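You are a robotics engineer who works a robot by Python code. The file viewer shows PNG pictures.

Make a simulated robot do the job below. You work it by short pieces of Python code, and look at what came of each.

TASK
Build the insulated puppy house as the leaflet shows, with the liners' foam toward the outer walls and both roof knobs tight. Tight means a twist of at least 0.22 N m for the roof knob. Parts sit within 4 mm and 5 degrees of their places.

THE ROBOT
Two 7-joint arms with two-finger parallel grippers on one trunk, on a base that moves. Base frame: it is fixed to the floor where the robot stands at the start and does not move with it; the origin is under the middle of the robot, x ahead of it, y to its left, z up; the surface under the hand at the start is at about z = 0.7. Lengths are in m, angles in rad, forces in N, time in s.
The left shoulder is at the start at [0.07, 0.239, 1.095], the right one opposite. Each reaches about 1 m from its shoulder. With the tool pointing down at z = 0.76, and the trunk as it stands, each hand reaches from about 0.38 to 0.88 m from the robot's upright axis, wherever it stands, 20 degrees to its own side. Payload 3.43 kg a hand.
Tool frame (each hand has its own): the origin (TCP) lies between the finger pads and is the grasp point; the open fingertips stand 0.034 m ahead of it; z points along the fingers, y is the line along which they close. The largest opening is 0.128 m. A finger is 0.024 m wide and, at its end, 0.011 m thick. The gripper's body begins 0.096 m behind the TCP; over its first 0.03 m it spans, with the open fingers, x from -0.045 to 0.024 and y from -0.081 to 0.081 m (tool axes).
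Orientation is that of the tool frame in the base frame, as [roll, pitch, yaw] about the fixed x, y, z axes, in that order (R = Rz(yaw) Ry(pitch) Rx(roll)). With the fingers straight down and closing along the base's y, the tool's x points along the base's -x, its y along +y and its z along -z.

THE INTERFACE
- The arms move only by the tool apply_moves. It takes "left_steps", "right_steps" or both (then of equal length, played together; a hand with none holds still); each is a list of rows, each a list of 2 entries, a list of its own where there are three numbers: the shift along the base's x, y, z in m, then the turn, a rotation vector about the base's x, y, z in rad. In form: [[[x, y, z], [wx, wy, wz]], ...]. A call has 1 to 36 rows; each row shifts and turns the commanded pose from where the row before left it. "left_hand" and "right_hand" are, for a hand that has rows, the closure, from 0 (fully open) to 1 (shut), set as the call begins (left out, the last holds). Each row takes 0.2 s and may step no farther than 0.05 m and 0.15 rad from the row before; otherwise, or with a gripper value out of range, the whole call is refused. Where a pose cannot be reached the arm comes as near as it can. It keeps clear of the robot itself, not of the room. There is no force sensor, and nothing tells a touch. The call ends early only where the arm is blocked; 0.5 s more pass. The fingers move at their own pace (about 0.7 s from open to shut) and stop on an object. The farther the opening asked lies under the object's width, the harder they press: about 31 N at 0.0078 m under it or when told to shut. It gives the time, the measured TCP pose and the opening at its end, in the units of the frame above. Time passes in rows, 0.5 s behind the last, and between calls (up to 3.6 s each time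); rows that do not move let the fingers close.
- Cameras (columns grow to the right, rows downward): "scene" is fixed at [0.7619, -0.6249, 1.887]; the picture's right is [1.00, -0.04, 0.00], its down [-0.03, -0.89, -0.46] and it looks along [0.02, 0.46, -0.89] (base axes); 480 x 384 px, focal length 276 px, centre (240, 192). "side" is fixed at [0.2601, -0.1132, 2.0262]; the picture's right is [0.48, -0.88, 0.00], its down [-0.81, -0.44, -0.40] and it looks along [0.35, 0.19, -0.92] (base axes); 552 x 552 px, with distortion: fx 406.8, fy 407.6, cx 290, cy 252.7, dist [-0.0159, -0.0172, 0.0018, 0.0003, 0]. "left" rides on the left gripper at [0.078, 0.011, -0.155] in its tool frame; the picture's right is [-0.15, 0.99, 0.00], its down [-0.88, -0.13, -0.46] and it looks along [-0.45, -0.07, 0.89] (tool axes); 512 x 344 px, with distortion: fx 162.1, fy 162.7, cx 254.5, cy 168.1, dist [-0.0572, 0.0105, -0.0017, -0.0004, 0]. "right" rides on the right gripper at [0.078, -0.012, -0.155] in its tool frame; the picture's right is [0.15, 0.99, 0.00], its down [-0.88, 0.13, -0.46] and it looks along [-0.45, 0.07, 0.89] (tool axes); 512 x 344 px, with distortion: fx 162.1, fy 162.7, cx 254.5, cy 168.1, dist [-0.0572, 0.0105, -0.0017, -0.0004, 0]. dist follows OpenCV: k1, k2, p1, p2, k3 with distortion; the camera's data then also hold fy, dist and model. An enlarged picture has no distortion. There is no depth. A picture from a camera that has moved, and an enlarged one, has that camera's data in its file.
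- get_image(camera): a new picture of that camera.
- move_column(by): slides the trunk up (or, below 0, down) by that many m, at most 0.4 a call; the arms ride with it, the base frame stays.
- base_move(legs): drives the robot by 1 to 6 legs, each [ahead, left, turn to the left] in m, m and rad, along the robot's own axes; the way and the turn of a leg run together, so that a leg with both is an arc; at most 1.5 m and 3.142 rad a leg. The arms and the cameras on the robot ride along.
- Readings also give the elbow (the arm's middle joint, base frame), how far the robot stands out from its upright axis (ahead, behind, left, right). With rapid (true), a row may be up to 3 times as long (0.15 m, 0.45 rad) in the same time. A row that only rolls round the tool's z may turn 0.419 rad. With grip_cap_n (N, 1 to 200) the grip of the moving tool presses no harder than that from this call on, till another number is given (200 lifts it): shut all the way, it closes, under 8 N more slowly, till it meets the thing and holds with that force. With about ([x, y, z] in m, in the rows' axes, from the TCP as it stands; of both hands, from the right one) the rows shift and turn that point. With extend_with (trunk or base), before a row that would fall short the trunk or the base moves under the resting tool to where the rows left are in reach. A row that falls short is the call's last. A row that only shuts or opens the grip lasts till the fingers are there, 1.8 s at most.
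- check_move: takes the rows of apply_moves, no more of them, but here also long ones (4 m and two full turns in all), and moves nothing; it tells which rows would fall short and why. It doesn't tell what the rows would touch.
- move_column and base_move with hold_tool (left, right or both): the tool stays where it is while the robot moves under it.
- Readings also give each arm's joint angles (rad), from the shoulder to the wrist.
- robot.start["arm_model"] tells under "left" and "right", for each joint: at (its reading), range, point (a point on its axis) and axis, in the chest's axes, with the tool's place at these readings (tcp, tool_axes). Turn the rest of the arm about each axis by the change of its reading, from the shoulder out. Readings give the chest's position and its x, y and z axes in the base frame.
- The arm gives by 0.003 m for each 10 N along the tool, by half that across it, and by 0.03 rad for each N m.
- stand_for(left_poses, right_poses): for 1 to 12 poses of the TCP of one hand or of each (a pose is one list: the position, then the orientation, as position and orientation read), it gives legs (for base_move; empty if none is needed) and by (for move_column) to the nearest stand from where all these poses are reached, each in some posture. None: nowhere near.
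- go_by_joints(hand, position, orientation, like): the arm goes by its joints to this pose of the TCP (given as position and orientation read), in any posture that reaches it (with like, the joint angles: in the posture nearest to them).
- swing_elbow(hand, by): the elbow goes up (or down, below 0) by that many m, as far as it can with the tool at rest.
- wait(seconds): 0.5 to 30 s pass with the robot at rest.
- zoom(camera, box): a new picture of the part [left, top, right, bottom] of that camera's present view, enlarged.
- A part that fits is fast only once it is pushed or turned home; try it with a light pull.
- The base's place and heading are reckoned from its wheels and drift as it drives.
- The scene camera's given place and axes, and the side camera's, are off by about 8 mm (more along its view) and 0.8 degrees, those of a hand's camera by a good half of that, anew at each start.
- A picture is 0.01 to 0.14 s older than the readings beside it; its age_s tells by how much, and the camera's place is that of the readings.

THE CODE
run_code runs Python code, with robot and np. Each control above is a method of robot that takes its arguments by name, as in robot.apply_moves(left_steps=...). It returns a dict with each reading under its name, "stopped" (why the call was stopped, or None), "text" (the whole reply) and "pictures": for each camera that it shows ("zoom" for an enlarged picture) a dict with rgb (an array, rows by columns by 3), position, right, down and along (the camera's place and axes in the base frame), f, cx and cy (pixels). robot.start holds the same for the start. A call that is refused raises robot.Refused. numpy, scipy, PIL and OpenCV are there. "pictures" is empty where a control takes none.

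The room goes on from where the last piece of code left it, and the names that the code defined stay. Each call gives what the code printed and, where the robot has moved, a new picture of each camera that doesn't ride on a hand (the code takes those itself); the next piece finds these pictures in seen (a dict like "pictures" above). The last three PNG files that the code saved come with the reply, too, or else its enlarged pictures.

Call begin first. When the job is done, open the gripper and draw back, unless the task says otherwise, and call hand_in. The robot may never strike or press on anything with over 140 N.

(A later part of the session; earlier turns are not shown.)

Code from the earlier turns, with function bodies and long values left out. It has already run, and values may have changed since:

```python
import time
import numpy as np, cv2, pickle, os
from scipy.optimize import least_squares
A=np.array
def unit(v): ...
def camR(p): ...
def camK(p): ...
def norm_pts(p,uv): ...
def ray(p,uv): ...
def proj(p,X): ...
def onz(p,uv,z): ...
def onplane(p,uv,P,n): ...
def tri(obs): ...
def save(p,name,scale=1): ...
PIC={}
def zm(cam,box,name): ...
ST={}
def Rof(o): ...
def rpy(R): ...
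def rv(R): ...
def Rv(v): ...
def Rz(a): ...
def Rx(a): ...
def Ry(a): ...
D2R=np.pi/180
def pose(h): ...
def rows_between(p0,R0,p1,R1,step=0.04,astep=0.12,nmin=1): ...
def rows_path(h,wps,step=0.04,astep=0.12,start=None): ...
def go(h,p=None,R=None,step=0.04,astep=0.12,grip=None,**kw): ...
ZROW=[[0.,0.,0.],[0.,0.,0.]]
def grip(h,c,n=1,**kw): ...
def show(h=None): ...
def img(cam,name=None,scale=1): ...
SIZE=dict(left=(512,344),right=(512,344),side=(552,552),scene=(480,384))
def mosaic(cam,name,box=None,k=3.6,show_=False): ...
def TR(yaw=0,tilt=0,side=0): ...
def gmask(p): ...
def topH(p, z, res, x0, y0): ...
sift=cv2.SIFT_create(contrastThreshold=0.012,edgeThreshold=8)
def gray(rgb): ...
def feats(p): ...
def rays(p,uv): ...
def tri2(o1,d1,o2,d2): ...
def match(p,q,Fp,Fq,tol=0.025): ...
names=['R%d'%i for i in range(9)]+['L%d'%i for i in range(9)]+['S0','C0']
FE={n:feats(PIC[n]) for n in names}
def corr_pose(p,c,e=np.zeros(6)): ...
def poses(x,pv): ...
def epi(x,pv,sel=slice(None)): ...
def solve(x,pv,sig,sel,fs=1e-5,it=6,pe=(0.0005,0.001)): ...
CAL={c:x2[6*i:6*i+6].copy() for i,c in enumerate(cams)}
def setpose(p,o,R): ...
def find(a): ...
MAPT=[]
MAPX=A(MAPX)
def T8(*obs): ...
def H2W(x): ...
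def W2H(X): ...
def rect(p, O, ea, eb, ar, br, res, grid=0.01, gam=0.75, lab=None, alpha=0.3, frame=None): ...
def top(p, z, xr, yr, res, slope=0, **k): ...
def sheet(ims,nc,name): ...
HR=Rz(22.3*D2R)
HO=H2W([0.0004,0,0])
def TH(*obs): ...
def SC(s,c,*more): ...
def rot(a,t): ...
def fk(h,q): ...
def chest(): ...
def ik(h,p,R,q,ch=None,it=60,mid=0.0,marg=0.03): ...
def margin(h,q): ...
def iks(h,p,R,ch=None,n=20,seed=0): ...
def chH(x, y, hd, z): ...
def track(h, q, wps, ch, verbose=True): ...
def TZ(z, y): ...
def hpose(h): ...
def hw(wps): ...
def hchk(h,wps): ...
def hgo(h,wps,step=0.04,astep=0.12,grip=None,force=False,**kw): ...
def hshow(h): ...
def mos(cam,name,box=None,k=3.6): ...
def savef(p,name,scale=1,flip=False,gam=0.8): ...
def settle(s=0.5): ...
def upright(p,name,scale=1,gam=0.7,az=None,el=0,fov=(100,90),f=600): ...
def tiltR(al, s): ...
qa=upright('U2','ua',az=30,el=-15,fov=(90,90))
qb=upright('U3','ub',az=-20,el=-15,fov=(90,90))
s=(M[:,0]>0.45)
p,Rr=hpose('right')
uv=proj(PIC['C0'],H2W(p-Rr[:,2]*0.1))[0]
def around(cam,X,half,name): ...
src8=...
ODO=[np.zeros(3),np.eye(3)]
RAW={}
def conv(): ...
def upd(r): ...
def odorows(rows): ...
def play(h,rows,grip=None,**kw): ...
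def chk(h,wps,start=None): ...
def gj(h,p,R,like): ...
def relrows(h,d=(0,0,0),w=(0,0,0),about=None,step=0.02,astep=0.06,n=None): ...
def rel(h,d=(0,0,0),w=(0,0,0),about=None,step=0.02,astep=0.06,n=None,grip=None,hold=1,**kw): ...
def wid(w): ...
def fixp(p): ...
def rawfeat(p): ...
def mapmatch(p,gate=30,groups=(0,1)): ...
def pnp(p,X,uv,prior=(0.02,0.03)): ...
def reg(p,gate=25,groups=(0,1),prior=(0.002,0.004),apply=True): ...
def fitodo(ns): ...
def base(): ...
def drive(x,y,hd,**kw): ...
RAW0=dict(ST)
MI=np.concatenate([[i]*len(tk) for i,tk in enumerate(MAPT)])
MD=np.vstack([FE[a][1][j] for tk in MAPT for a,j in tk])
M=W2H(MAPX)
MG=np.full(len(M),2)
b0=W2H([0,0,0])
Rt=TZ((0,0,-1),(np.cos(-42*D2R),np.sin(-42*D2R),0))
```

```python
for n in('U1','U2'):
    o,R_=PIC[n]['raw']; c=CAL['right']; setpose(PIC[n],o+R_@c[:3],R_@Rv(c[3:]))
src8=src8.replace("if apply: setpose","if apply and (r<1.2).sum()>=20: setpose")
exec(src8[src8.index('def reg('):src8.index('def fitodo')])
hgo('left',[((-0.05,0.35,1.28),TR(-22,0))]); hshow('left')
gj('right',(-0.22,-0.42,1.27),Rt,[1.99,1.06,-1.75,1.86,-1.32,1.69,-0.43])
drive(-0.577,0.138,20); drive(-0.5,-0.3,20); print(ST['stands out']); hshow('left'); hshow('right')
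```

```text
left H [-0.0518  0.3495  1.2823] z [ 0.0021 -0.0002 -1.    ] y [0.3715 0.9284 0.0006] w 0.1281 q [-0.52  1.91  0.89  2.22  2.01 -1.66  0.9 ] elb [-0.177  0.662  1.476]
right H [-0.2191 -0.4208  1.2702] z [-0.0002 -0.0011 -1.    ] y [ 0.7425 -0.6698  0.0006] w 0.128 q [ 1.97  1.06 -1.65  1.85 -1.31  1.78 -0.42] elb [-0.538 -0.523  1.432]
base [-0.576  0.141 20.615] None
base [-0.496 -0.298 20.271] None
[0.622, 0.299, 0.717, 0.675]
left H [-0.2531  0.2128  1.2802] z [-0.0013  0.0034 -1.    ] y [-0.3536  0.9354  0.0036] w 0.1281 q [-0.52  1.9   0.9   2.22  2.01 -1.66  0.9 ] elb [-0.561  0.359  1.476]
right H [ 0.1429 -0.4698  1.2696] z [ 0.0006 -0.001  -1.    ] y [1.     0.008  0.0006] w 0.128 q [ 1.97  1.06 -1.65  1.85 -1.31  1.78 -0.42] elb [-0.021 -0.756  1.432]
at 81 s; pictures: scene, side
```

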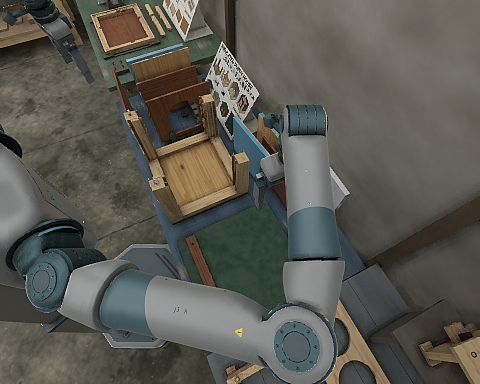

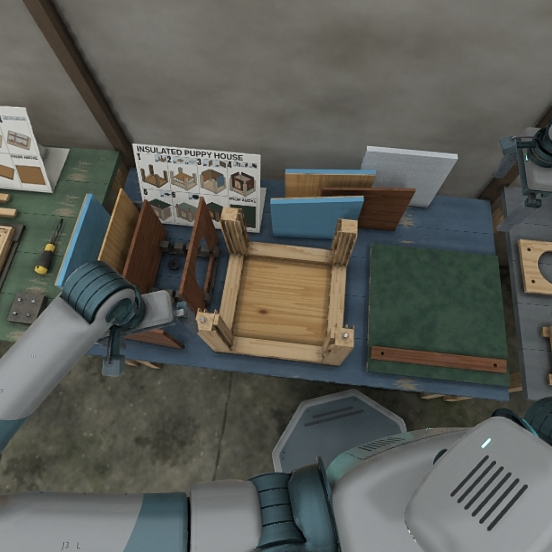

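```python
drive(-0.42,-0.29,20.3); settle()
hgo('left',[((-0.02,0.08,1.25),TR(0,0))]); settle()
for h,n in(('left','A1'),('right','A2')):
    p=mos(h,n); reg(p,gate=50,prior=(0.03,0.04)); reg(p,gate=8,prior=(0.01,0.01))
fitodo(['A1','A2']); print(base()); hshow('left'); hshow('right'); savef('A1','a',0.6,True); savef('A2','b',0.6,True)
```

```text
base [-0.424 -0.288 20.099] None
reg A1 n 981 inl [(0, 280, 376), (1, 246, 605)] d mm [ 1.  -9.9 -0.9] mrad [  1.1   0.4 -13.3] sd [0.1 0.1 0.1 0.1 0.1 0.1]
reg A1 n 734 inl [(0, 286, 333), (1, 253, 401)] d mm [ 0. -0. -0.] mrad [0. 0. 0.] sd [0.1 0.1 0.1 0.1 0.1 0.1]
reg A2 n 284 inl [(0, 211, 282), (1, 2, 2)] d mm [ -6.1 -15.3   0.8] mrad [ -0.6   0.7 -14.5] sd [0.2 0.3 0.3 0.3 0.3 0.2]
reg A2 n 256 inl [(0, 212, 254), (1, 2, 2)] d mm [ 0.  0. -0.] mrad [-0.  0.  0.] sd [0.2 0.3 0.3 0.3 0.3 0.2]
odo [ 0.0029 -0.0027 -0.0144] res [[ 0.1 -0.7  1.3 -0.6 -0.5 -0.7]
 [-0.1  0.7 -1.1  0.6 -0.3  0.1]]
[-0.4282 -0.294  19.2744]
left H [-0.0204  0.0681  1.2513] z [ 0.004   0.0006 -1.    ] y [0.01   0.9999 0.0006] w 0.1281 q [-0.83  2.43  1.03  2.07  2.04 -1.31  0.8 ] elb [-0.276  0.287  1.559]
right H [ 0.2134 -0.4761  1.2689] z [ 0.0006 -0.     -1.    ] y [ 1.     -0.0044  0.0006] w 0.128 q [ 1.97  1.06 -1.65  1.86 -1.31  1.78 -0.42] elb [ 0.048 -0.763  1.43 ]
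at 86 s; pictures: scene, side, a.png, b.png
```

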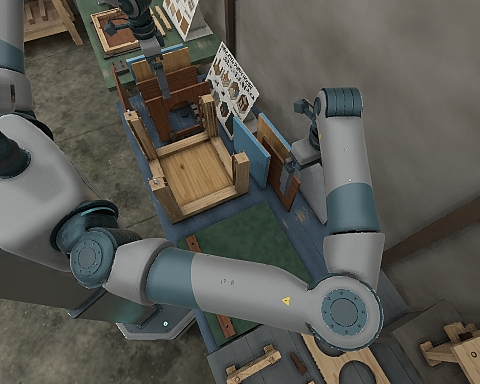

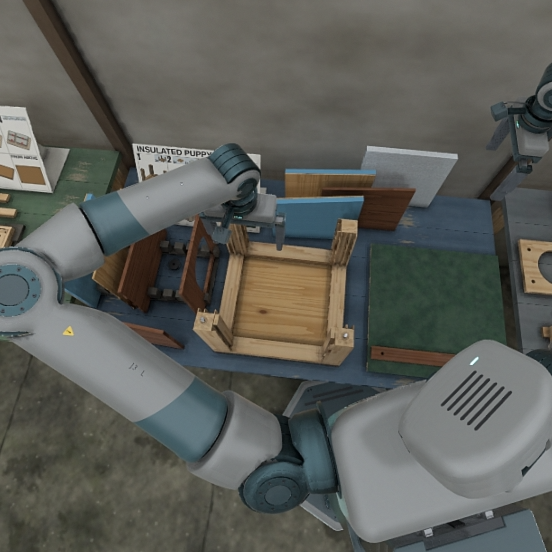

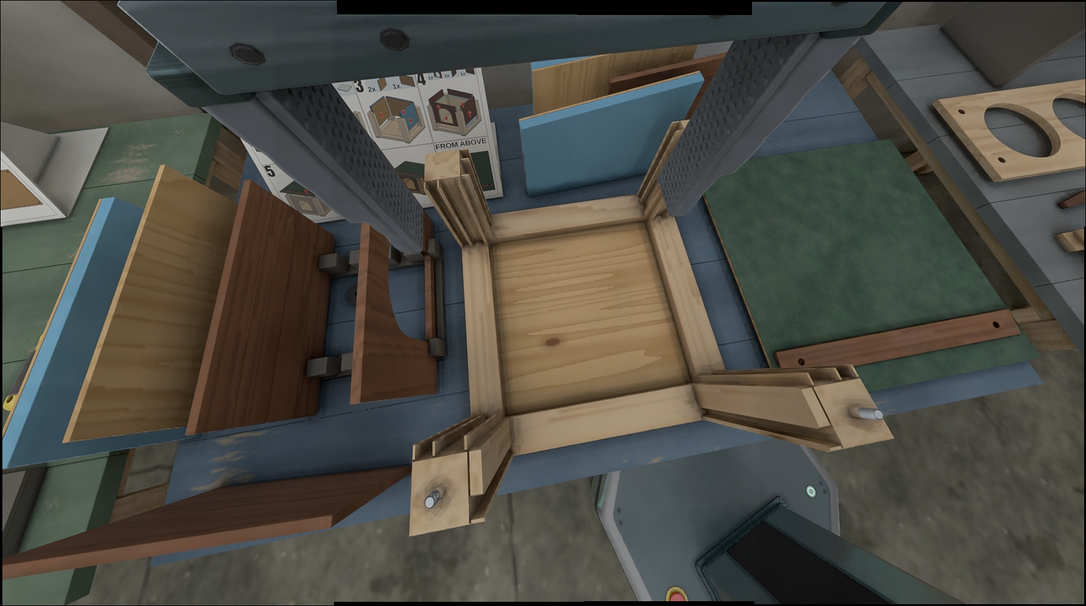

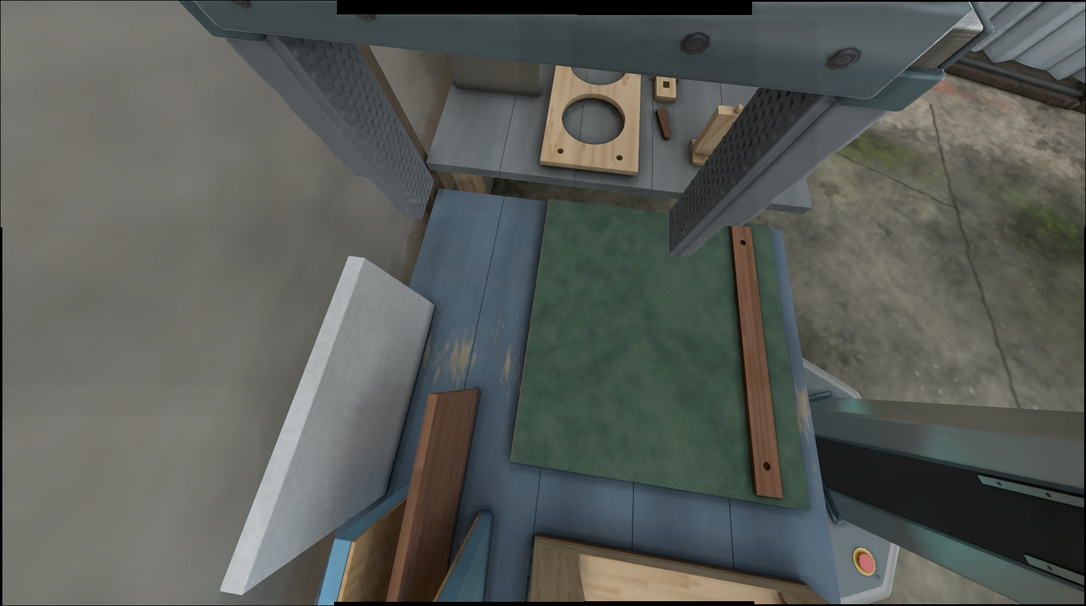

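```python
Rp=TZ((0,0,-1),(1,0,0))
hgo('left',[((-0.1,0.25,1.27),TR(0,0))])
hgo('right',[((0.41,-0.352,1.15),Rp),((0.42,-0.352,1.07),Rp)],grip=wid(0.05)); settle(); hshow('right')
p=mos('right','A3'); reg(p,gate=10); savef('A3','a',0.6,True)
sheet([rect(n,[0,0,1.0006],[0,1,0],[1,0,0],(-0.19,-0.51),(0.46,0.41),0.0002) for n in('A2','A3','S0','C0')],1,'b')
z=around('scene',(0.43,-0.35,1.2),70,'g1'); savef('g1','c',1.5)
```

```text
right H [ 0.4219 -0.3521  1.0704] z [-0.0006  0.003  -1.    ] y [ 1.      0.0046 -0.0006] w 0.0502 q [ 1.58  0.55 -1.7   0.95 -1.49  1.47 -0.84] elb [ 0.146 -0.556  1.341]
reg A3 n 47 inl [(0, 33, 40), (1, 6, 7)] d mm [-0.8  0.8 -1.2] mrad [0.9 0.4 0.5] sd [0.4 0.4 0.3 0.6 0.7 0.4]
at 92 s; pictures: scene, side, a.png, b.png, c.png
```

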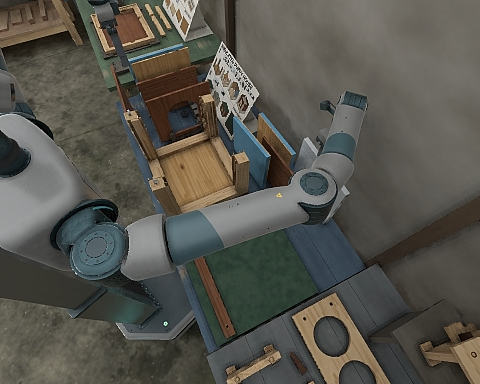

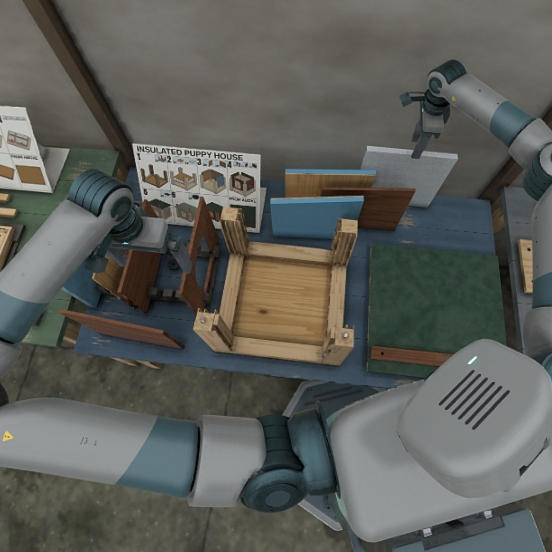

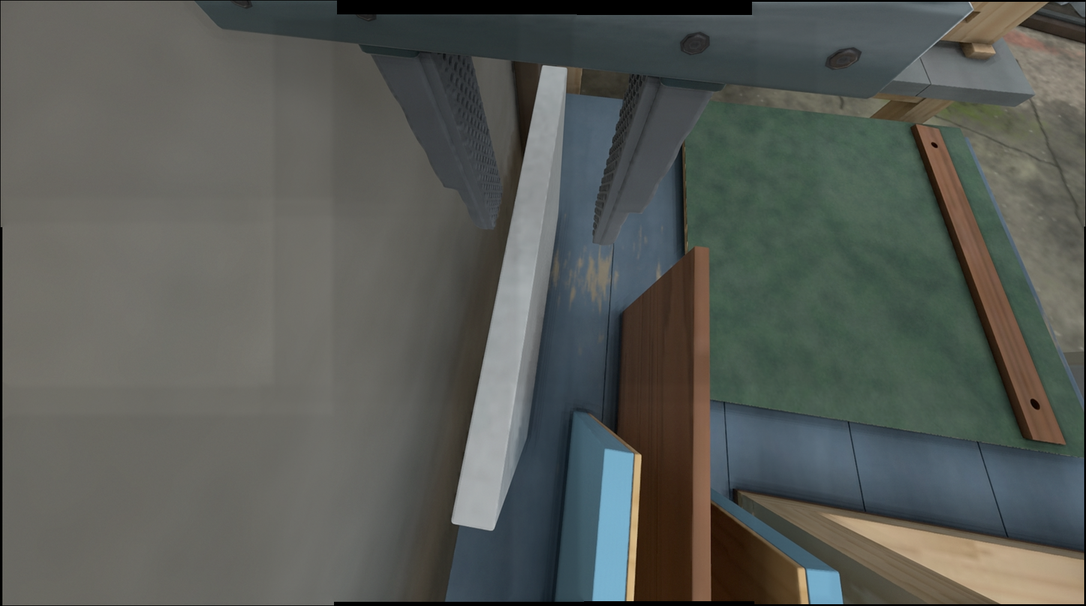

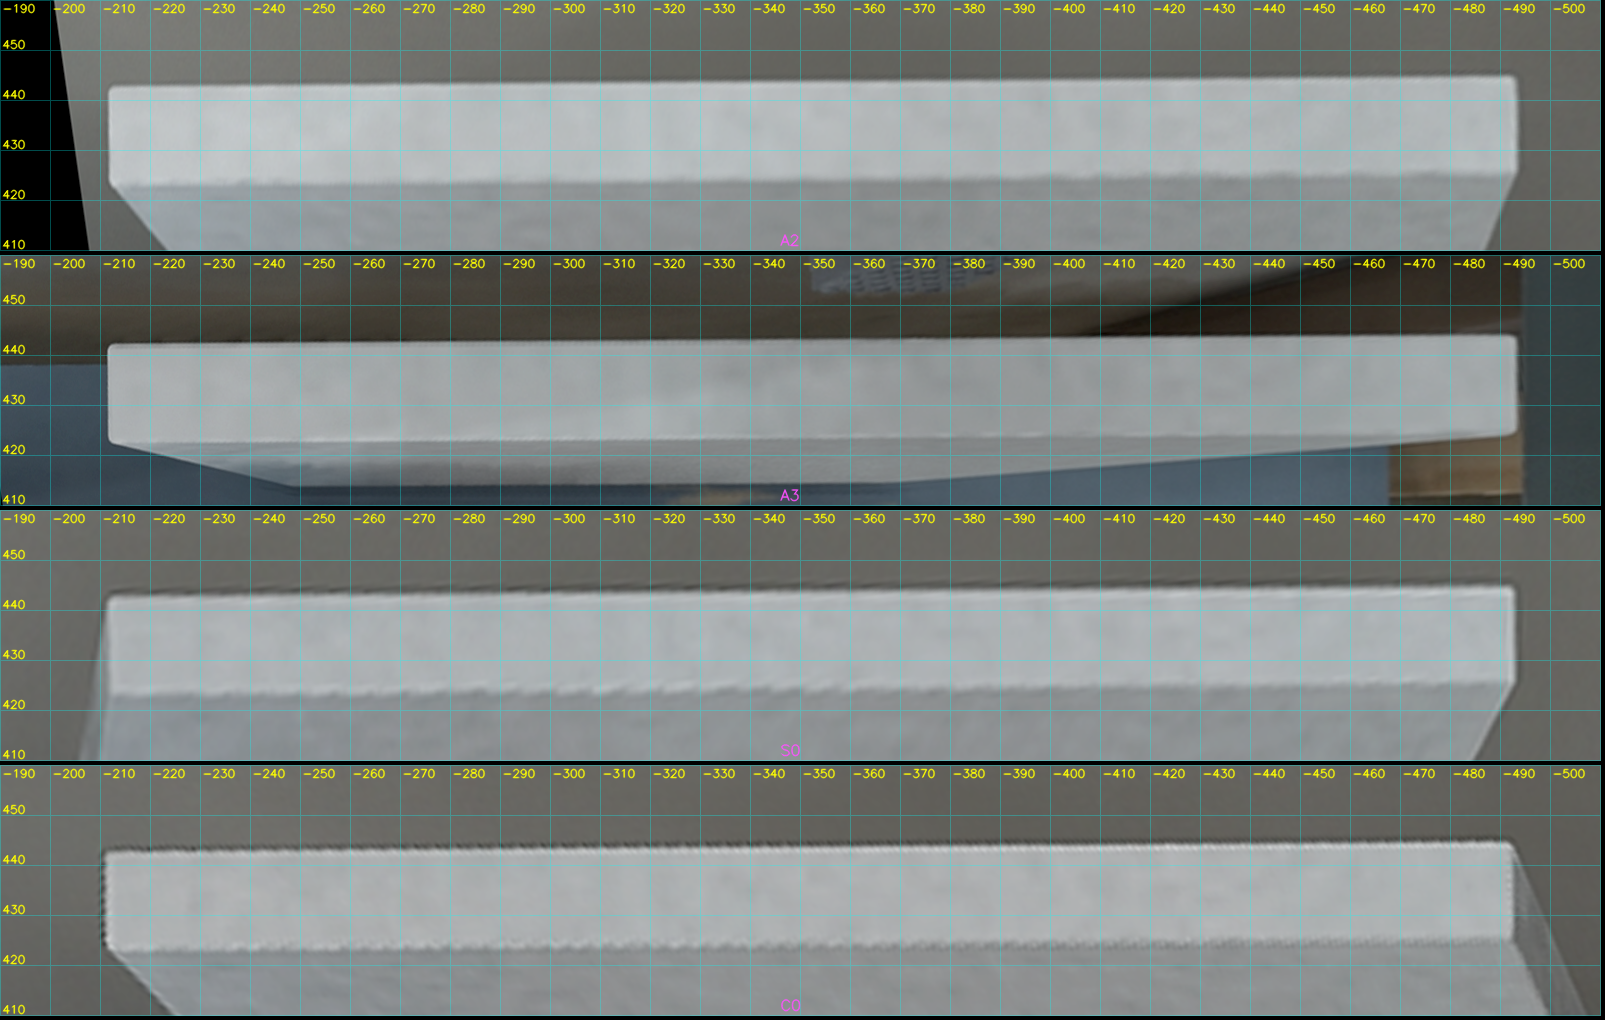

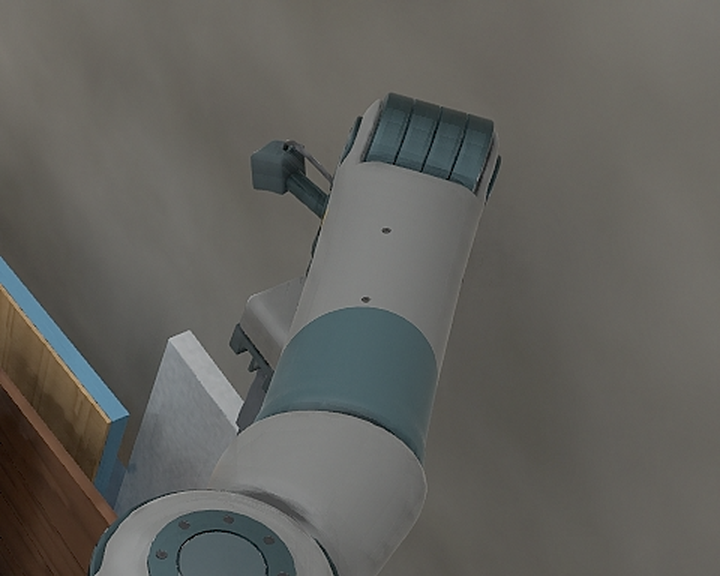

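```python
Rp=TZ((0,0,-1),(1,0.0068,0))
hgo('right',[((0.4335,-0.3524,1.05),Rp)],step=0.01); hgo('right',[((0.4335,-0.3524,0.998),Rp)],step=0.015); settle(); hshow('right')
p=mos('right','A4',box=[150,0,370,240]); reg(p,gate=10); savef('A4','a',0.7,True)
def toolview(p,h,z,xr,yr,res=0.0002,**k):
    # plane at tool z, using the picture's own pose and the mount calibration
    if isinstance(p,str): p=PIC[p]
    return rect(p,[0,0,z],[0,1,0],[1,0,0],yr,xr,res,frame=toolpose(p),**k)
MOUNT={}
for h,ns_ in(('right',names[:9]),('left',names[9:18])):
    ts=[];rs=[]
    for n in ns_:
        p=PIC[n]; tp=A(p['st'][h+'_position']); tR=Rof(p['st'][h+'_orientation']); ts.append((p['raw'][0]-tp)@tR); rs.append(rv(tR.T@p['raw'][1]))
    t0=A([0.078,0.011 if h=='left' else -0.012,-0.155])*0.7+0.3*np.mean(ts,0); R0_=Rv(np.mean(rs,0)); c=CAL[h]; MOUNT[h]=(t0+R0_@c[:3],R0_@Rv(c[3:])); print(h,np.mean(ts,0),MOUNT[h][0])
def toolpose(p):
    t,R=MOUNT[p['cam']]; Rt=camR(p)@R.T; return A(p['position'])-Rt@t,Rt
sheet([toolview('A4','right',0.034,(0.03,-0.03),(0.05,-0.05),0.0001),toolview('A4','right',-0.003,(0.03,-0.03),(0.05,-0.05),0.0001)],1,'b')
tp,tR=toolpose(PIC['A4']); print(W2H(tp),HR.T@tR)
```

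```text
right H [ 0.4302 -0.3532  0.9981] z [-0.0006  0.003  -1.    ] y [ 1.      0.0046 -0.0006] w 0.0502 q [ 1.47  0.5  -1.7   0.82 -1.51  1.38 -0.91] elb [ 0.145 -0.532  1.298]
reg A4 n 12 inl [(0, 7, 12), (1, 0, 0)] d mm [-1.2 -0.5 -0.1] mrad [-0.7  2.3 -0.1] sd [1.4 1.4 1.7 2.9 3.  3.4]
right [ 0.0775 -0.0117 -0.155 ] [ 0.0772 -0.0128 -0.1511]
left [ 0.078   0.0108 -0.1556] [ 0.078   0.0105 -0.1516]
[ 0.4331 -0.3519  0.9966] [[-0.0027  1.      0.0018]
 [ 1.      0.0027  0.    ]
 [ 0.      0.0018 -1.    ]]
at 95 s; pictures: scene, side, a.png, b.png
```

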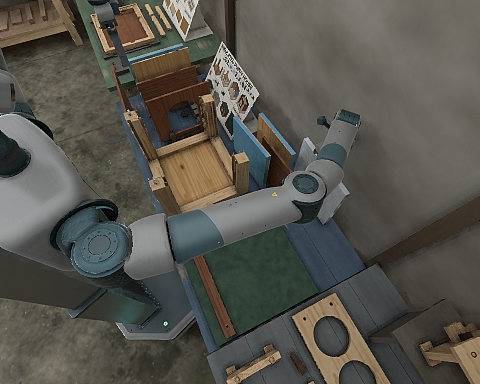

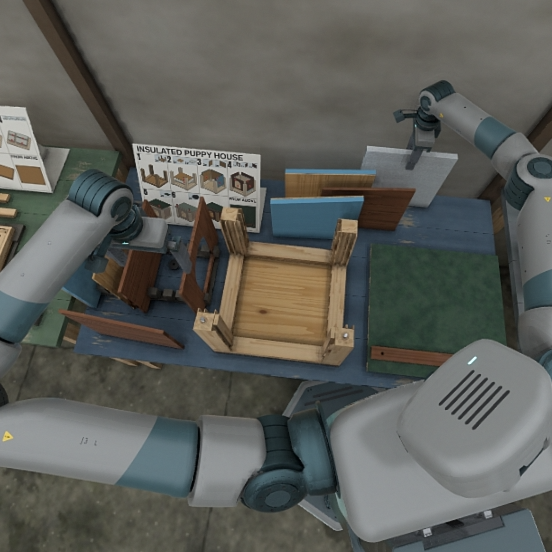

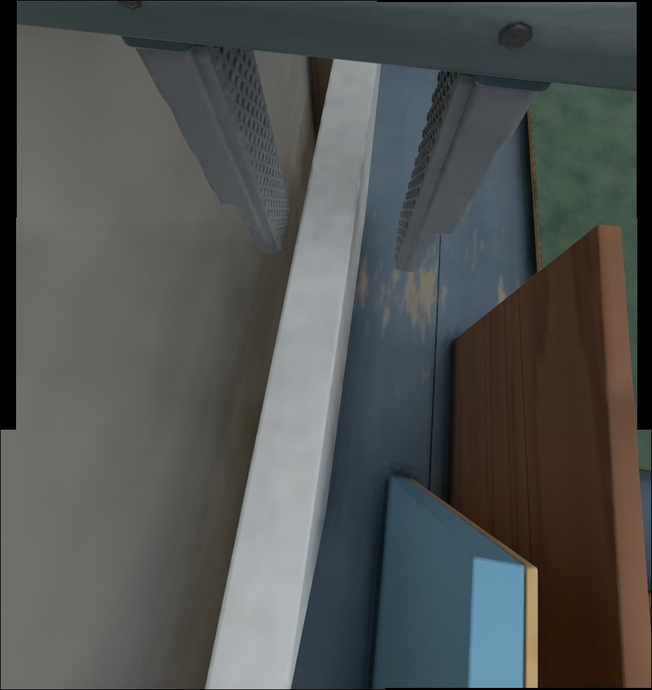

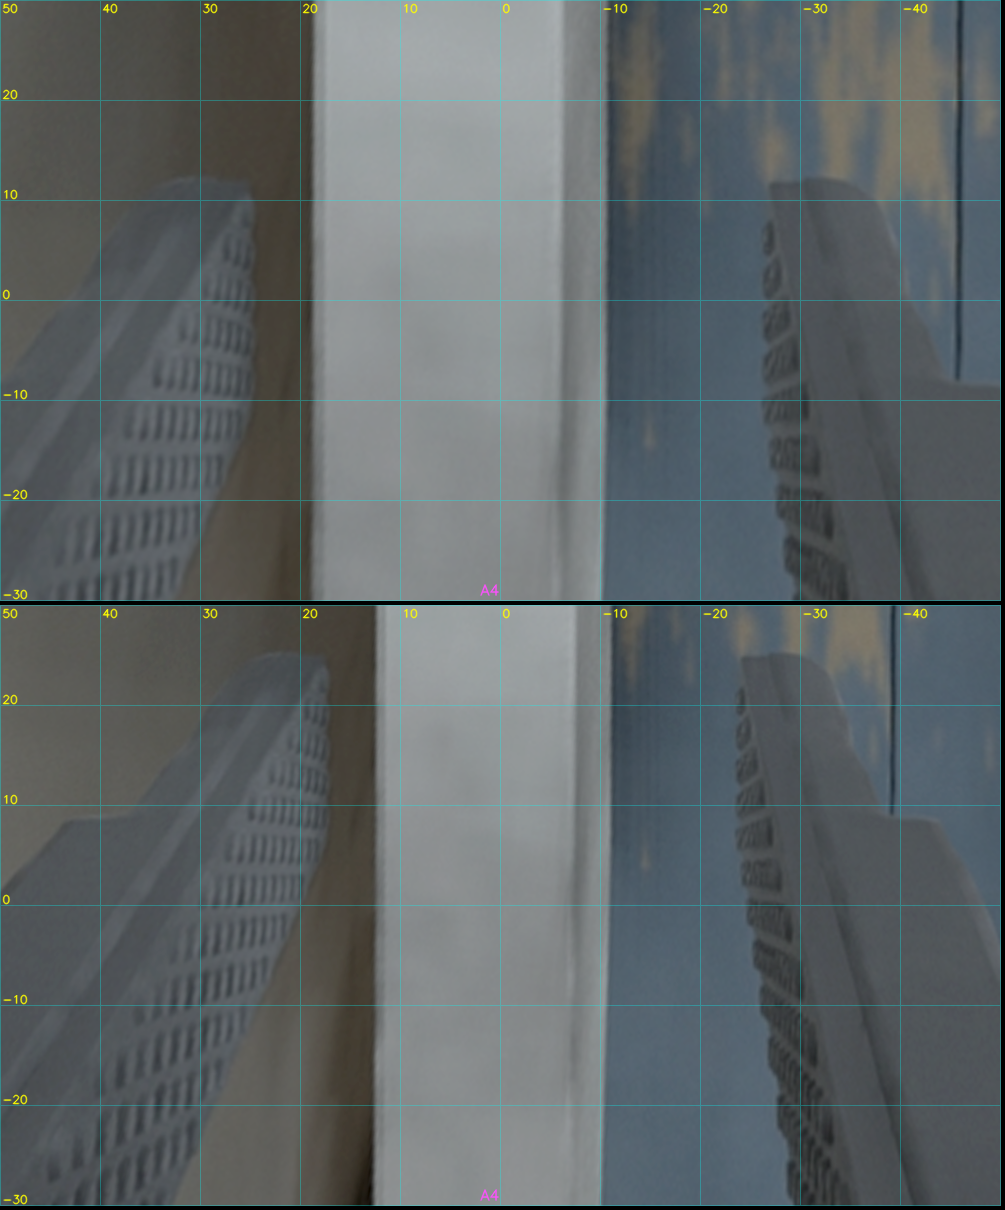

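```python
rel('right',(0.003,0,0)); hshow('right')
p=mos('right','A5',box=[200,60,320,200]); tp,tR=toolpose(PIC['A5']); print(W2H(tp))
z=around('side',(0.43,-0.35,1.0),60,'g1')
sheet([toolview('A5','right',-0.003,(0.03,-0.03),(0.05,-0.05),0.0001),rect('g1',[0,0,1.001],[0,1,0],[1,0,0],(-0.19,-0.51),(0.46,0.41),0.0003)],1,'b')
```

```text
right H [ 0.4343 -0.3531  0.9971] z [-0.0006  0.003  -1.    ] y [ 1.      0.0046 -0.0006] w 0.0502 q [ 1.47  0.49 -1.7   0.79 -1.51  1.38 -0.93] elb [ 0.148 -0.532  1.301]
[ 0.4359 -0.354   0.9974]
at 96 s; pictures: scene, side, b.png
```

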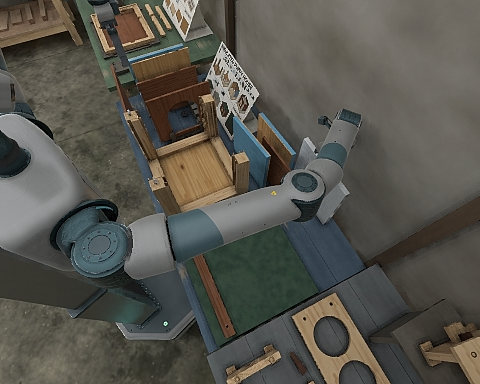

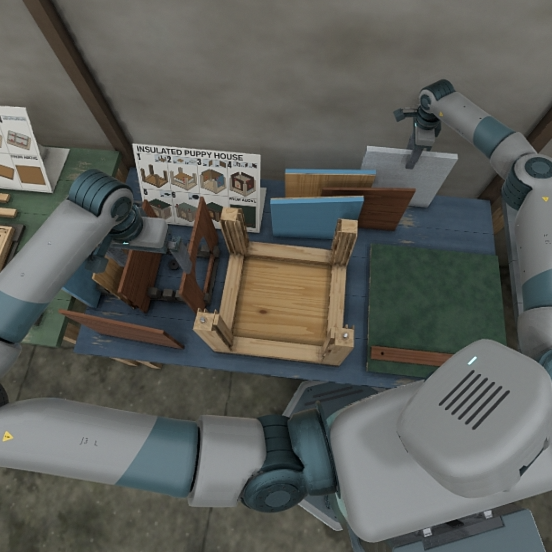

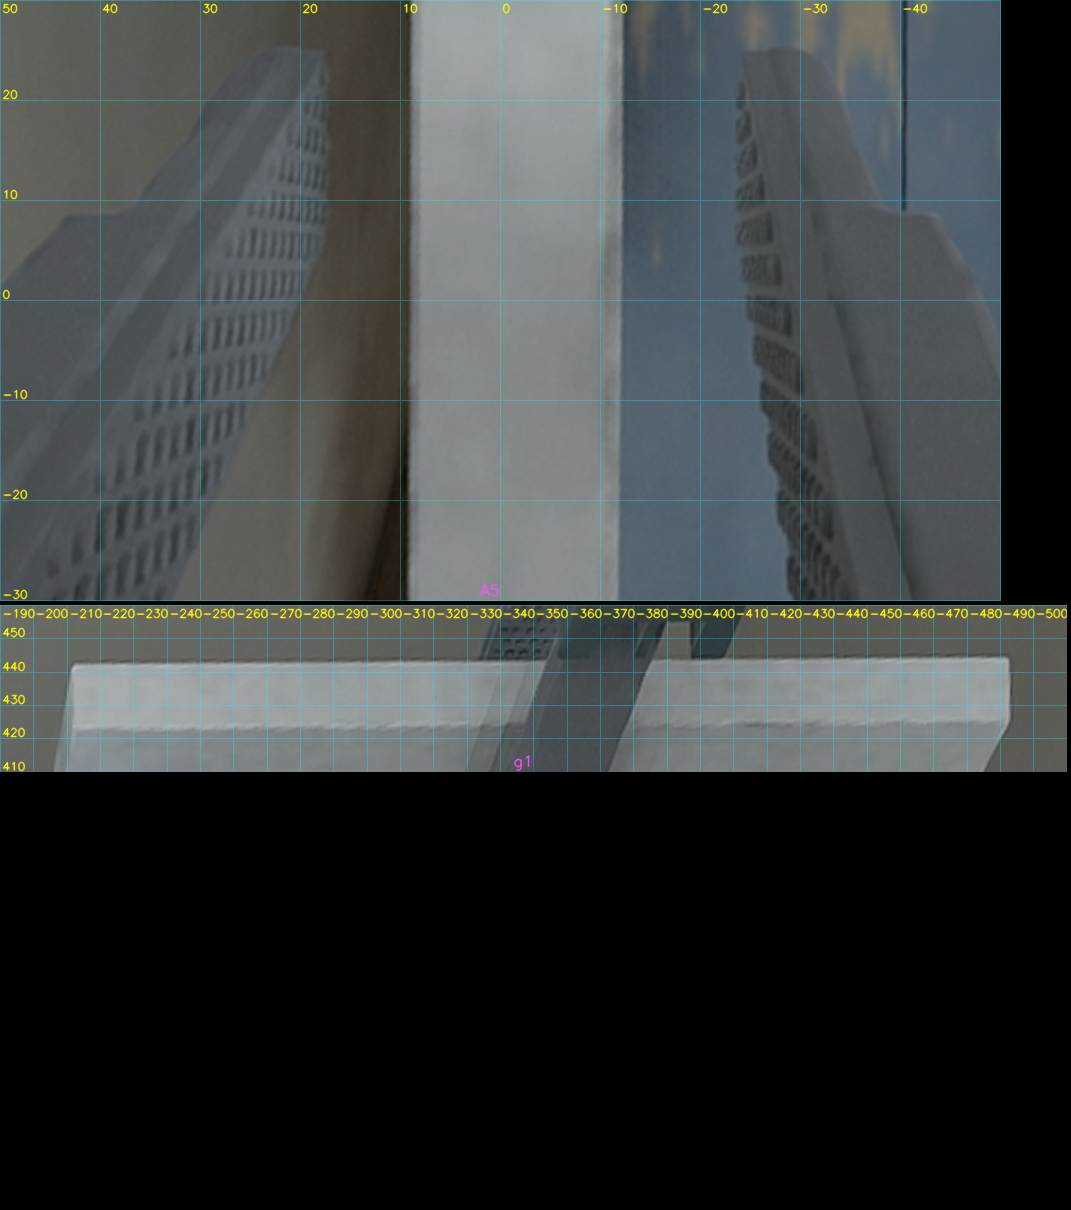

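```python
grip('right',1.0,n=6,grip_cap_n=18); hshow('right')
rel('right',(-0.002,0,0.04),step=0.01); hshow('right')
W=[((0.425,-0.3524,1.12),Rp),((0.40,-0.3524,1.33),Rp)]
for s2 in(1,-1):
    print(s2,hchk('right',W+[((0.15,-0.25,1.38),tiltR(90,s2)),((0,-0.1,1.28),tiltR(45,s2)),((0,-0.08,0.96),tiltR(45,s2)),((0,-0.14,0.83),tiltR(18,s2)),((0,-0.22,0.85),tiltR(18,s2))]))
z=around('side',(0.43,-0.35,0.92),70,'g1'); savef('g1','a')
```

```text
right H [ 0.4352 -0.3532  0.9983] z [-0.0026 -0.007  -1.    ] y [ 1.      0.0036 -0.0026] w 0.0195 q [ 1.47  0.48 -1.7   0.79 -1.51  1.38 -0.93] elb [ 0.144 -0.527  1.296]
right H [ 0.4332 -0.353   1.0383] z [-0.0026 -0.007  -1.    ] y [ 1.      0.0036 -0.0026] w 0.0195 q [ 1.53  0.51 -1.7   0.84 -1.51  1.44 -0.9 ] elb [ 0.148 -0.539  1.321]
1 every row is in reach
-1 every row is in reach
at 100 s; pictures: scene, side, a.png
```

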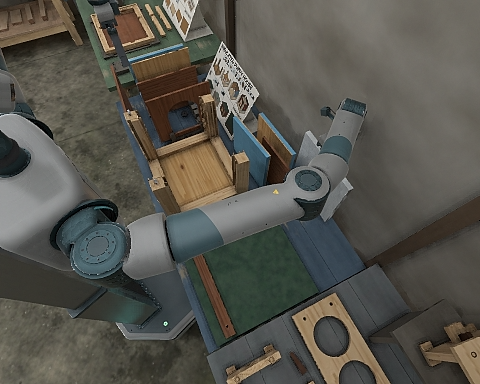

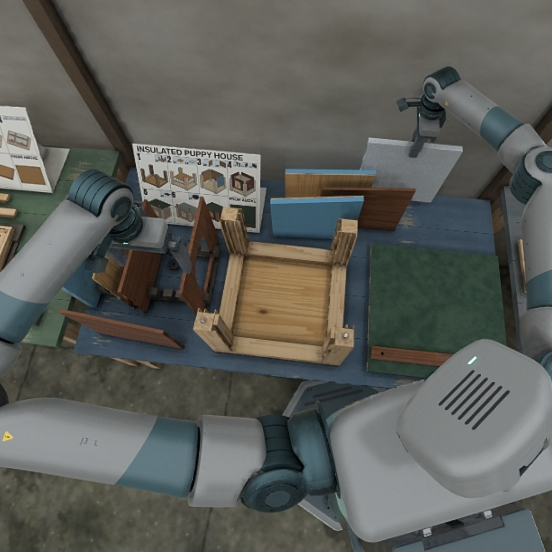

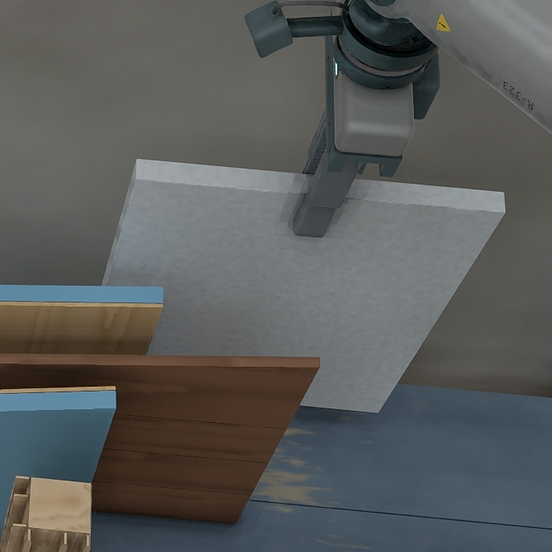

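```python
W=[((0.428,-0.3524,1.12),Rp),((0.41,-0.3524,1.33),Rp),((0.28,-0.3,1.37),Rp),((0.15,-0.25,1.38),tiltR(90,-1)),((0,-0.1,1.30),tiltR(45,-1))]
hgo('right',W,step=0.03,astep=0.1); settle(); hshow('right'); hshow('left')
src9 = r'''
from scipy.ndimage import map_coordinates
class Body:
    def __init__(s,poly,y0,y1,extra=()):
        # prism: polygon in (x,z), extruded along y
        P=A(poly,float); n=len(P)
        if np.sum(P[:,0]*np.roll(P[:,1],-1)-np.roll(P[:,0],-1)*P[:,1])<0: P=P[::-1]
        s.V=np.vstack([np.c_[P[:,0],np.full(n,y0),P[:,1]],np.c_[P[:,0],np.full(n,y1),P[:,1]]]); s.E=[]; s.n=n
        N=[unit([P[(i+1)%n,1]-P[i,1],0,-(P[(i+1)%n,0]-P[i,0])]) for i in range(n)]
        for i in range(n):
            j=(i+1)%n
            s.E+=[(s.V[i],s.V[j],A([0,-1.,0]),N[i]),(s.V[n+i],s.V[n+j],A([0,1.,0]),N[i]),(s.V[j],s.V[n+j],N[i],N[j])]
            for ye in extra: s.E.append((A([P[i,0],ye,P[i,1]]),A([P[j,0],ye,P[j,1]]),N[i],N[i]))
def hbox(lo,hi): lo,hi=A(lo,float),A(hi,float); return (H2W((lo+hi)/2),HR,abs(hi-lo)/2)
EXTRA={}
def occluders(st):
    B=[]
    for sx in(1,-1):
        for sy in(1,-1): B.append(hbox((sx*0.131,sy*0.141,0.7),(sx*0.189,sy*0.199,0.986 if sx>0 else 1.032)))
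        B.append(hbox((sx*0.1415,-0.2,0.7),(sx*0.189,0.2,0.7495))); B.append(hbox((-0.189,sx*0.1515,0.7),(0.189,sx*0.199,0.7495)))
    B+=[hbox(*v) for v in EXTRA.values()]
    for h in('left','right'):
        p,R=A(st[h+'_position']),Rof(st[h+'_orientation']); w=st[h+'_grip_width']/2
        for s_ in(1,-1): B.append((p+R@A([0,s_*(w+0.010),-0.03]),R,A([0.015,0.012,0.068])))
        B.append((p+R@A([-0.015,0,-0.14]),R,A([0.042,0.083,0.046]))); 
        wr=p-R[:,2]*0.236; el=A(st[h+'_elbow']); co,cR=A(st['chest position']),A(st['chest axes']).T; sh=co+cR@A([0.066,0.239 if h=='left' else -0.239,0])
        for a,b,r in((p-R[:,2]*0.19,wr-R[:,2]*0.04,0.05),(wr,el,0.06),(el,sh,0.07)):
            z=unit(b-a); B.append(((a+b)/2,TZ(z,np.cross(z,[0.3,0.5,0.8])),A([r,r,np.linalg.norm(b-a)/2])))
    return B
def hidden(o,X,B):
    hid=np.zeros(len(X),bool)
    for c,R,hf in B:
        a=(o-c)@R
        if (abs(a)<hf).all(): continue
        d=(X-o)@R; d=np.where(abs(d)<1e-9,1e-9,d); t1=(-hf-a)/d; t2=(hf-a)/d
        tn=np.minimum(t1,t2).max(1); tf=np.maximum(t1,t2).min(1); hid|=(tn<tf)&(tf>0)&(tn<1-0.002/np.linalg.norm(X-o,axis=1))
    return hid
def pj(p,X): Xc=(X-p['position'])@camR(p); return Xc[...,:2]/Xc[...,2:]*p['f']+[p['cx'],p['cy']]
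def samples(body,o,R,p,ds=0.008):
    c=R.T@(A(p['position'])-o); S=[];T=[];I=[]
    for k,(a,b,n1,n2) in enumerate(body.E):
        v=unit(c-(a+b)/2)
        if max(v@n1,v@n2)<0.02: continue
        L=np.linalg.norm(b-a); n=max(2,int(L/ds)); u=(np.arange(n)+0.5)/n
        if L<0.03: u=A([0.35,0.65]) if L>0.008 else A([0.5])
        S+=list(a+np.outer(u,b-a)); T+=[unit(b-a)]*len(u); I+=[k]*len(u)
    S,T,I=A(S),A(T),A(I); X=o+S@R.T; uv=pj(p,X); h,w=p['rgb'].shape[:2]
    ok=(((X-p['position'])@A(p['along']))>0.05)&(uv[:,0]>15)&(uv[:,0]<w-15)&(uv[:,1]>15)&(uv[:,1]<h-15)&~hidden(A(p['position']),X,occluders(p.get('st',ST)))
    ok[ok]=p['rgb'][uv[ok,1].astype(int),uv[ok,0].astype(int)].sum(1)>0
    return S[ok],T[ok],I[ok]
def fitbody(body,oh,Rh,pics,rad=(0.005,0.0025,0.0012),prior=(0.004,0.015),verbose=True):
    o,R=H2W(oh),HR@Rh; o0,R0=o.copy(),R.copy(); pics=[PIC[p] if isinstance(p,str) else p for p in pics]; pr=np.r_[np.ones(3)*prior[0],np.ones(3)*prior[1]]
    for p in pics:
        if 'lin' not in p: p['lin']=cv2.GaussianBlur(((p['rgb']/255.)**0.7*255).astype(np.float32),(0,0),0.7)
    for rd in rad:
        D=[]
        for p in pics:
            S,T,I=samples(body,o,R,p)
            if len(S)==0: continue
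            X=o+S@R.T; uv=pj(p,X); t=pj(p,X+T@R.T*1e-3)-uv; t/=np.linalg.norm(t,axis=1,keepdims=True); n=np.c_[-t[:,1],t[:,0]]
            sc=p['f']/((X-p['position'])@A(p['along'])); Rr=max(3,min(30,rd*1.6*np.median(sc))); ss=np.arange(-Rr-1,Rr+1.01,0.5)
            G=uv[:,None,None,:]+ss[None,:,None,None]*n[:,None,None,:]+np.arange(-3,3.1,1.5)[None,None,:,None]*t[:,None,None,:]
            pf=cv2.remap(p['lin'],G[...,0].reshape(len(S),-1).astype(np.float32),G[...,1].reshape(len(S),-1).astype(np.float32),cv2.INTER_CUBIC).reshape(len(S),len(ss),5,3).mean(2)
            g=np.linalg.norm(pf[:,2:]-pf[:,:-2],axis=2); ss=ss[1:-1]; a,b,c=g[:,:-2],g[:,1:-1],g[:,2:]
            pk=(b>=a)&(b>c)&(b>2.0); off=ss[None,1:-1]+0.25*(a-c)/np.minimum(a-2*b+c,-1e-6)*pk; stg=pk*np.minimum(b,25)/(np.minimum(b,25)+6)*(b/(b.max(1,keepdims=True)+1e-6))**0.7
            D.append((p,S,uv,n,off,stg,sc,I))
        for sg in (rd,rd*0.7,rd*0.5,rd*0.35,rd*0.35,rd*0.25):
            Hh=np.diag(1/pr**2); gg=np.r_[o-o0,rv(R@R0.T)]/pr**2; st=[]
            for p,S,uv,n,off,stg,sc,I in D:
                Y=S@R.T; X=o+Y; u=pj(p,X); cur=((u-uv)*n).sum(1); sp=np.maximum(sg*sc,0.8)[:,None]
                W_=stg*np.exp(-0.5*((off-cur[:,None])/sp)**2); sw=W_.sum(1); r=cur-(W_*off).sum(1)/(sw+1e-9); w=sw/(sw+0.15)*np.minimum(stg.max(1)*2,1)/(sp[:,0]**2*3)
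                Jt=np.stack([((pj(p,X+1e-5*e)-u)*n).sum(1)/1e-5 for e in np.eye(3)],1); J=np.c_[Jt,np.cross(Y,Jt)]
                Hh+=J.T@(J*w[:,None]); gg+=J.T@(w*r); good=sw>0.15; st.append((p.get('name'),len(S),int(good.sum()),round(float(np.sqrt(np.mean((r/sc)[good]**2))*1000),2) if good.any() else None))
            dx=-np.linalg.solve(Hh,gg); o=o+dx[:3]; R=Rv(dx[3:])@R
    if verbose: print('fit',st,'d mm',(HR.T@(o-o0)*1000).round(1),'mrad',(HR.T@rv(R@R0.T)*1000).round(1),'sd',(np.sqrt(np.diag(np.linalg.inv(Hh)))*1000).round(1))
    return W2H(o),HR.T@R
def crop(p,Xh,half,body=None,oh=None,Rh=None,size=360,gam=0.7,lines=()):
    # virtual upright view centred on a house point, half = half width in m
    if isinstance(p,str): p=PIC[p]
    X=H2W(Xh); d=X-p['position']; dist=np.linalg.norm(d); al=d/dist; upv=unit(A([0,0,1.])+0.15*HR[:,0]); r=unit(np.cross(al,upv)); dn=np.cross(al,r)
    q=dict(position=A(p['position']),right=r,down=dn,along=al,f=size/2*dist/half,cx=size/2,cy=size/2)
    im=cv2.warpPerspective(p['rgb'],camK(p)[0]@camR(p).T@camR(q)@np.linalg.inv(camK(q)[0]),(size,size),flags=cv2.WARP_INVERSE_MAP|cv2.INTER_CUBIC); im=(255*(im/255.)**gam).astype(np.uint8)
    L=[(H2W(a),H2W(b),(0,255,0)) for a,b in lines]
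    if body is not None:
        o,R=H2W(oh),HR@Rh; c=R.T@(q['position']-o)
        for a,b,n1,n2 in body.E:
            v=c-(a+b)/2
            if max(v@n1,v@n2)>0: L.append((o+R@a,o+R@b,(255,0,0)))
    for a,b,col in L:
        n=max(2,int(np.linalg.norm(b-a)/(half/18))); P=a+np.outer(np.linspace(0,1,n),b-a); P=P[(P-q['position'])@al>0.03]
        for u in pj(q,P):
            if 0<=u[0]<size and 0<=u[1]<size: cv2.circle(im,(int(u[0]*16),int(u[1]*16)),12,col,-1,cv2.LINE_AA,4)
    cv2.putText(im,p.get('name',''),(4,14),0,0.5,(255,255,0),1,cv2.LINE_AA); return im
def area(cam,name,Xs,k=4,pad=8):
    P=dict(robot.start['pictures'][cam] if cam in('side','scene') else robot.get_image(camera=cam)['pictures'][cam]); P['cam']=cam; P.pop('raw',None); fixp(P)
    uv=proj(P,H2W(A(Xs,float))); W_,H_=SIZE[cam]; lo=np.maximum(uv.min(0)-pad,0); hi=np.minimum(uv.max(0)+pad,[W_,H_])
    return mos(cam,name,box=[lo[0],lo[1],hi[0],hi[1]],k=k)
def verts(body,oh,Rh): return oh+body.V@Rh.T
def inhand(h,oh,Rh): p,R=hpose(h); return R.T@(oh-p),R.T@Rh
def held(h,G): p,R=hpose(h); return p+R@G[0],R@G[1]
'''
open('fit.py','w').write(src9); exec(src9)
FOAM=Body([(-0.14065,0),(0.14065,0),(0.14065,0.3006),(-0.14065,0.3006)],-0.01,0.01)  # z from the gripped edge
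G=(A([0.0007,-0.0005,-0.003]),np.eye(3)); oh,Rh=held('right',G); print(verts(FOAM,oh,Rh))
p=mos('left','B1'); reg(p,gate=8); area('side','B2',verts(FOAM,oh,Rh)); savef('B1','a',0.6,True); savef('B2','b',0.8)
```

```text
right H [-0.0016 -0.1008  1.2999] z [ 0.0004  0.7037 -0.7105] y [-0.0004 -0.7105 -0.7037] w 0.0195 q [ 2.11  0.58 -1.78  2.31 -1.62  0.67  2.23] elb [ 0.096 -0.589  1.527]
left H [-0.1033  0.2521  1.2704] z [-0.003  -0.0046 -1.    ] y [ 0.003   1.     -0.0046] w 0.1281 q [-0.68  2.02  0.92  2.    1.96 -1.59  0.41] elb [-0.424  0.356  1.491]
[[-0.1415 -0.0954  1.3094]
 [ 0.1398 -0.0955  1.3094]
 [ 0.1399  0.116   1.0958]
 [-0.1414  0.1162  1.0958]
 [-0.1415 -0.1096  1.2953]
 [ 0.1398 -0.1097  1.2953]
 [ 0.1399  0.1018  1.0818]
 [-0.1414  0.102   1.0818]]
reg B1 n 588 inl [(0, 371, 396), (1, 120, 192)] d mm [-0.3  1.8 -0.1] mrad [-0.1 -0.5  0.5] sd [0.1 0.1 0.1 0.1 0.2 0.1]
at 110 s; pictures: scene, side, a.png, b.png
```

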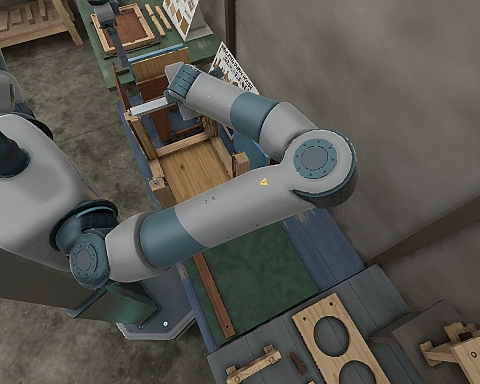

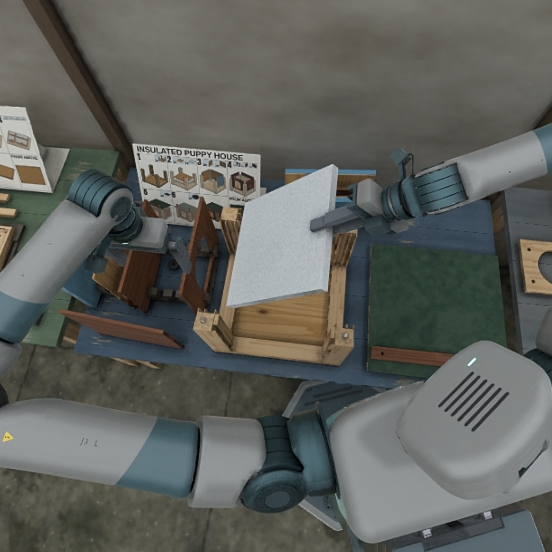

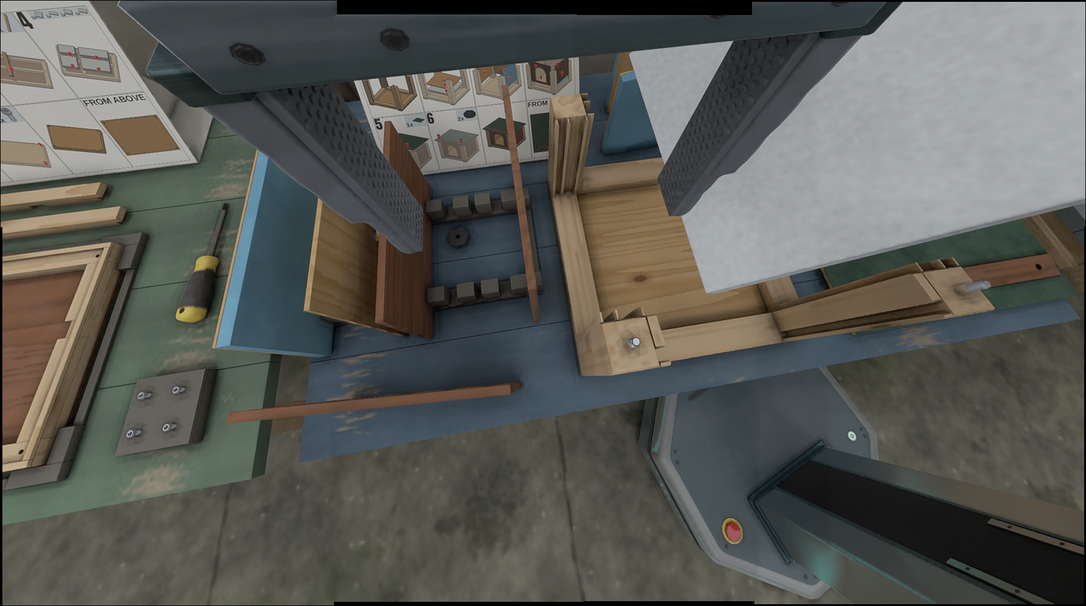

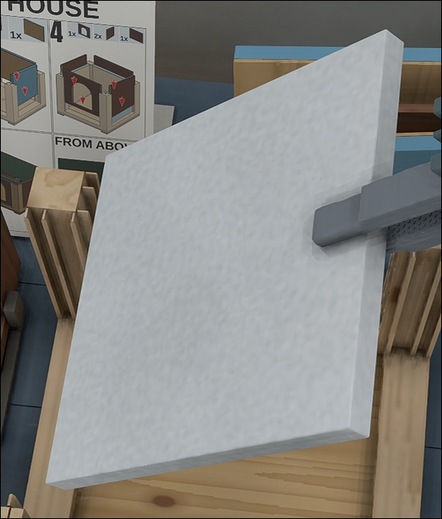

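```python
t=time.time(); oh,Rh=fitbody(FOAM,oh,Rh,['B1','B2']); print(time.time()-t); V=verts(FOAM,oh,Rh); print(V); G=inhand('right',oh,Rh); print(G[0],rv(G[1]))
sheet([crop('B1',V[i],0.025,FOAM,oh,Rh,size=300) for i in(2,3)]+[crop('B2',V[i],0.025,FOAM,oh,Rh,size=300) for i in(0,1,2,3)],6,'a')
track('right',ST['right_joint angles'],[hpose('right'),((0,-0.09,1.1),tiltR(45,-1)),((0,-0.08,0.96),tiltR(45,-1)),((0,-0.12,0.89),tiltR(30,-1)),((0,-0.14,0.83),tiltR(18,-1)),((0,-0.22,0.85),tiltR(18,-1))],chest())
```

```text
fit [('B1', 75, 75, 0.1), ('B2', 210, 200, 0.35)] d mm [ 0.5 -1.1 -1.1] mrad [-0.4 -5.1 -5.6] sd [0.2 0.1 0.3 0.8 1.  0.8]
0.38059353828430176
[[-0.141  -0.0957  1.3075]
 [ 0.1403 -0.0974  1.309 ]
 [ 0.1427  0.114   1.0953]
 [-0.1386  0.1158  1.0939]
 [-0.141  -0.1099  1.2935]
 [ 0.1403 -0.1116  1.2949]
 [ 0.1427  0.0998  1.0813]
 [-0.1386  0.1016  1.0798]]
[ 0.0012  0.0011 -0.003 ] [-0.0004  0.0076  0.0004]
   [-0.002 -0.101  1.3  ] e 0.0000 [ 2.04  0.59 -1.7   2.29 -1.63  0.74  2.22] elb [ 0.11 -0.58  1.51]
   [ 0.   -0.09  1.1 ] e 0.0000 [ 1.36  0.57 -1.57  2.32 -2.22  0.94  2.22] elb [ 0.14 -0.57  1.26]
   [ 0.   -0.08  0.96] e 0.0000 [ 0.93  0.54 -1.47  2.14 -2.43  0.92  1.97] elb [ 0.08 -0.58  1.11]
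   [ 0.   -0.12  0.89] e 0.0000 [ 0.58  0.68 -1.33  2.03 -2.49  0.48  1.66] elb [-0.01 -0.66  1.05]
   [ 0.   -0.14  0.83] e 0.0000 [ 0.57  0.7  -1.51  1.79 -2.26 -0.05  1.35] elb [-0.02 -0.67  1.05]
   [-0.   -0.22  0.85] e 0.0000 [ 0.68  0.88 -1.69  1.9  -2.15 -0.19  1.29] elb [-0.   -0.73  1.11]
at 110 s; pictures: a.png
```

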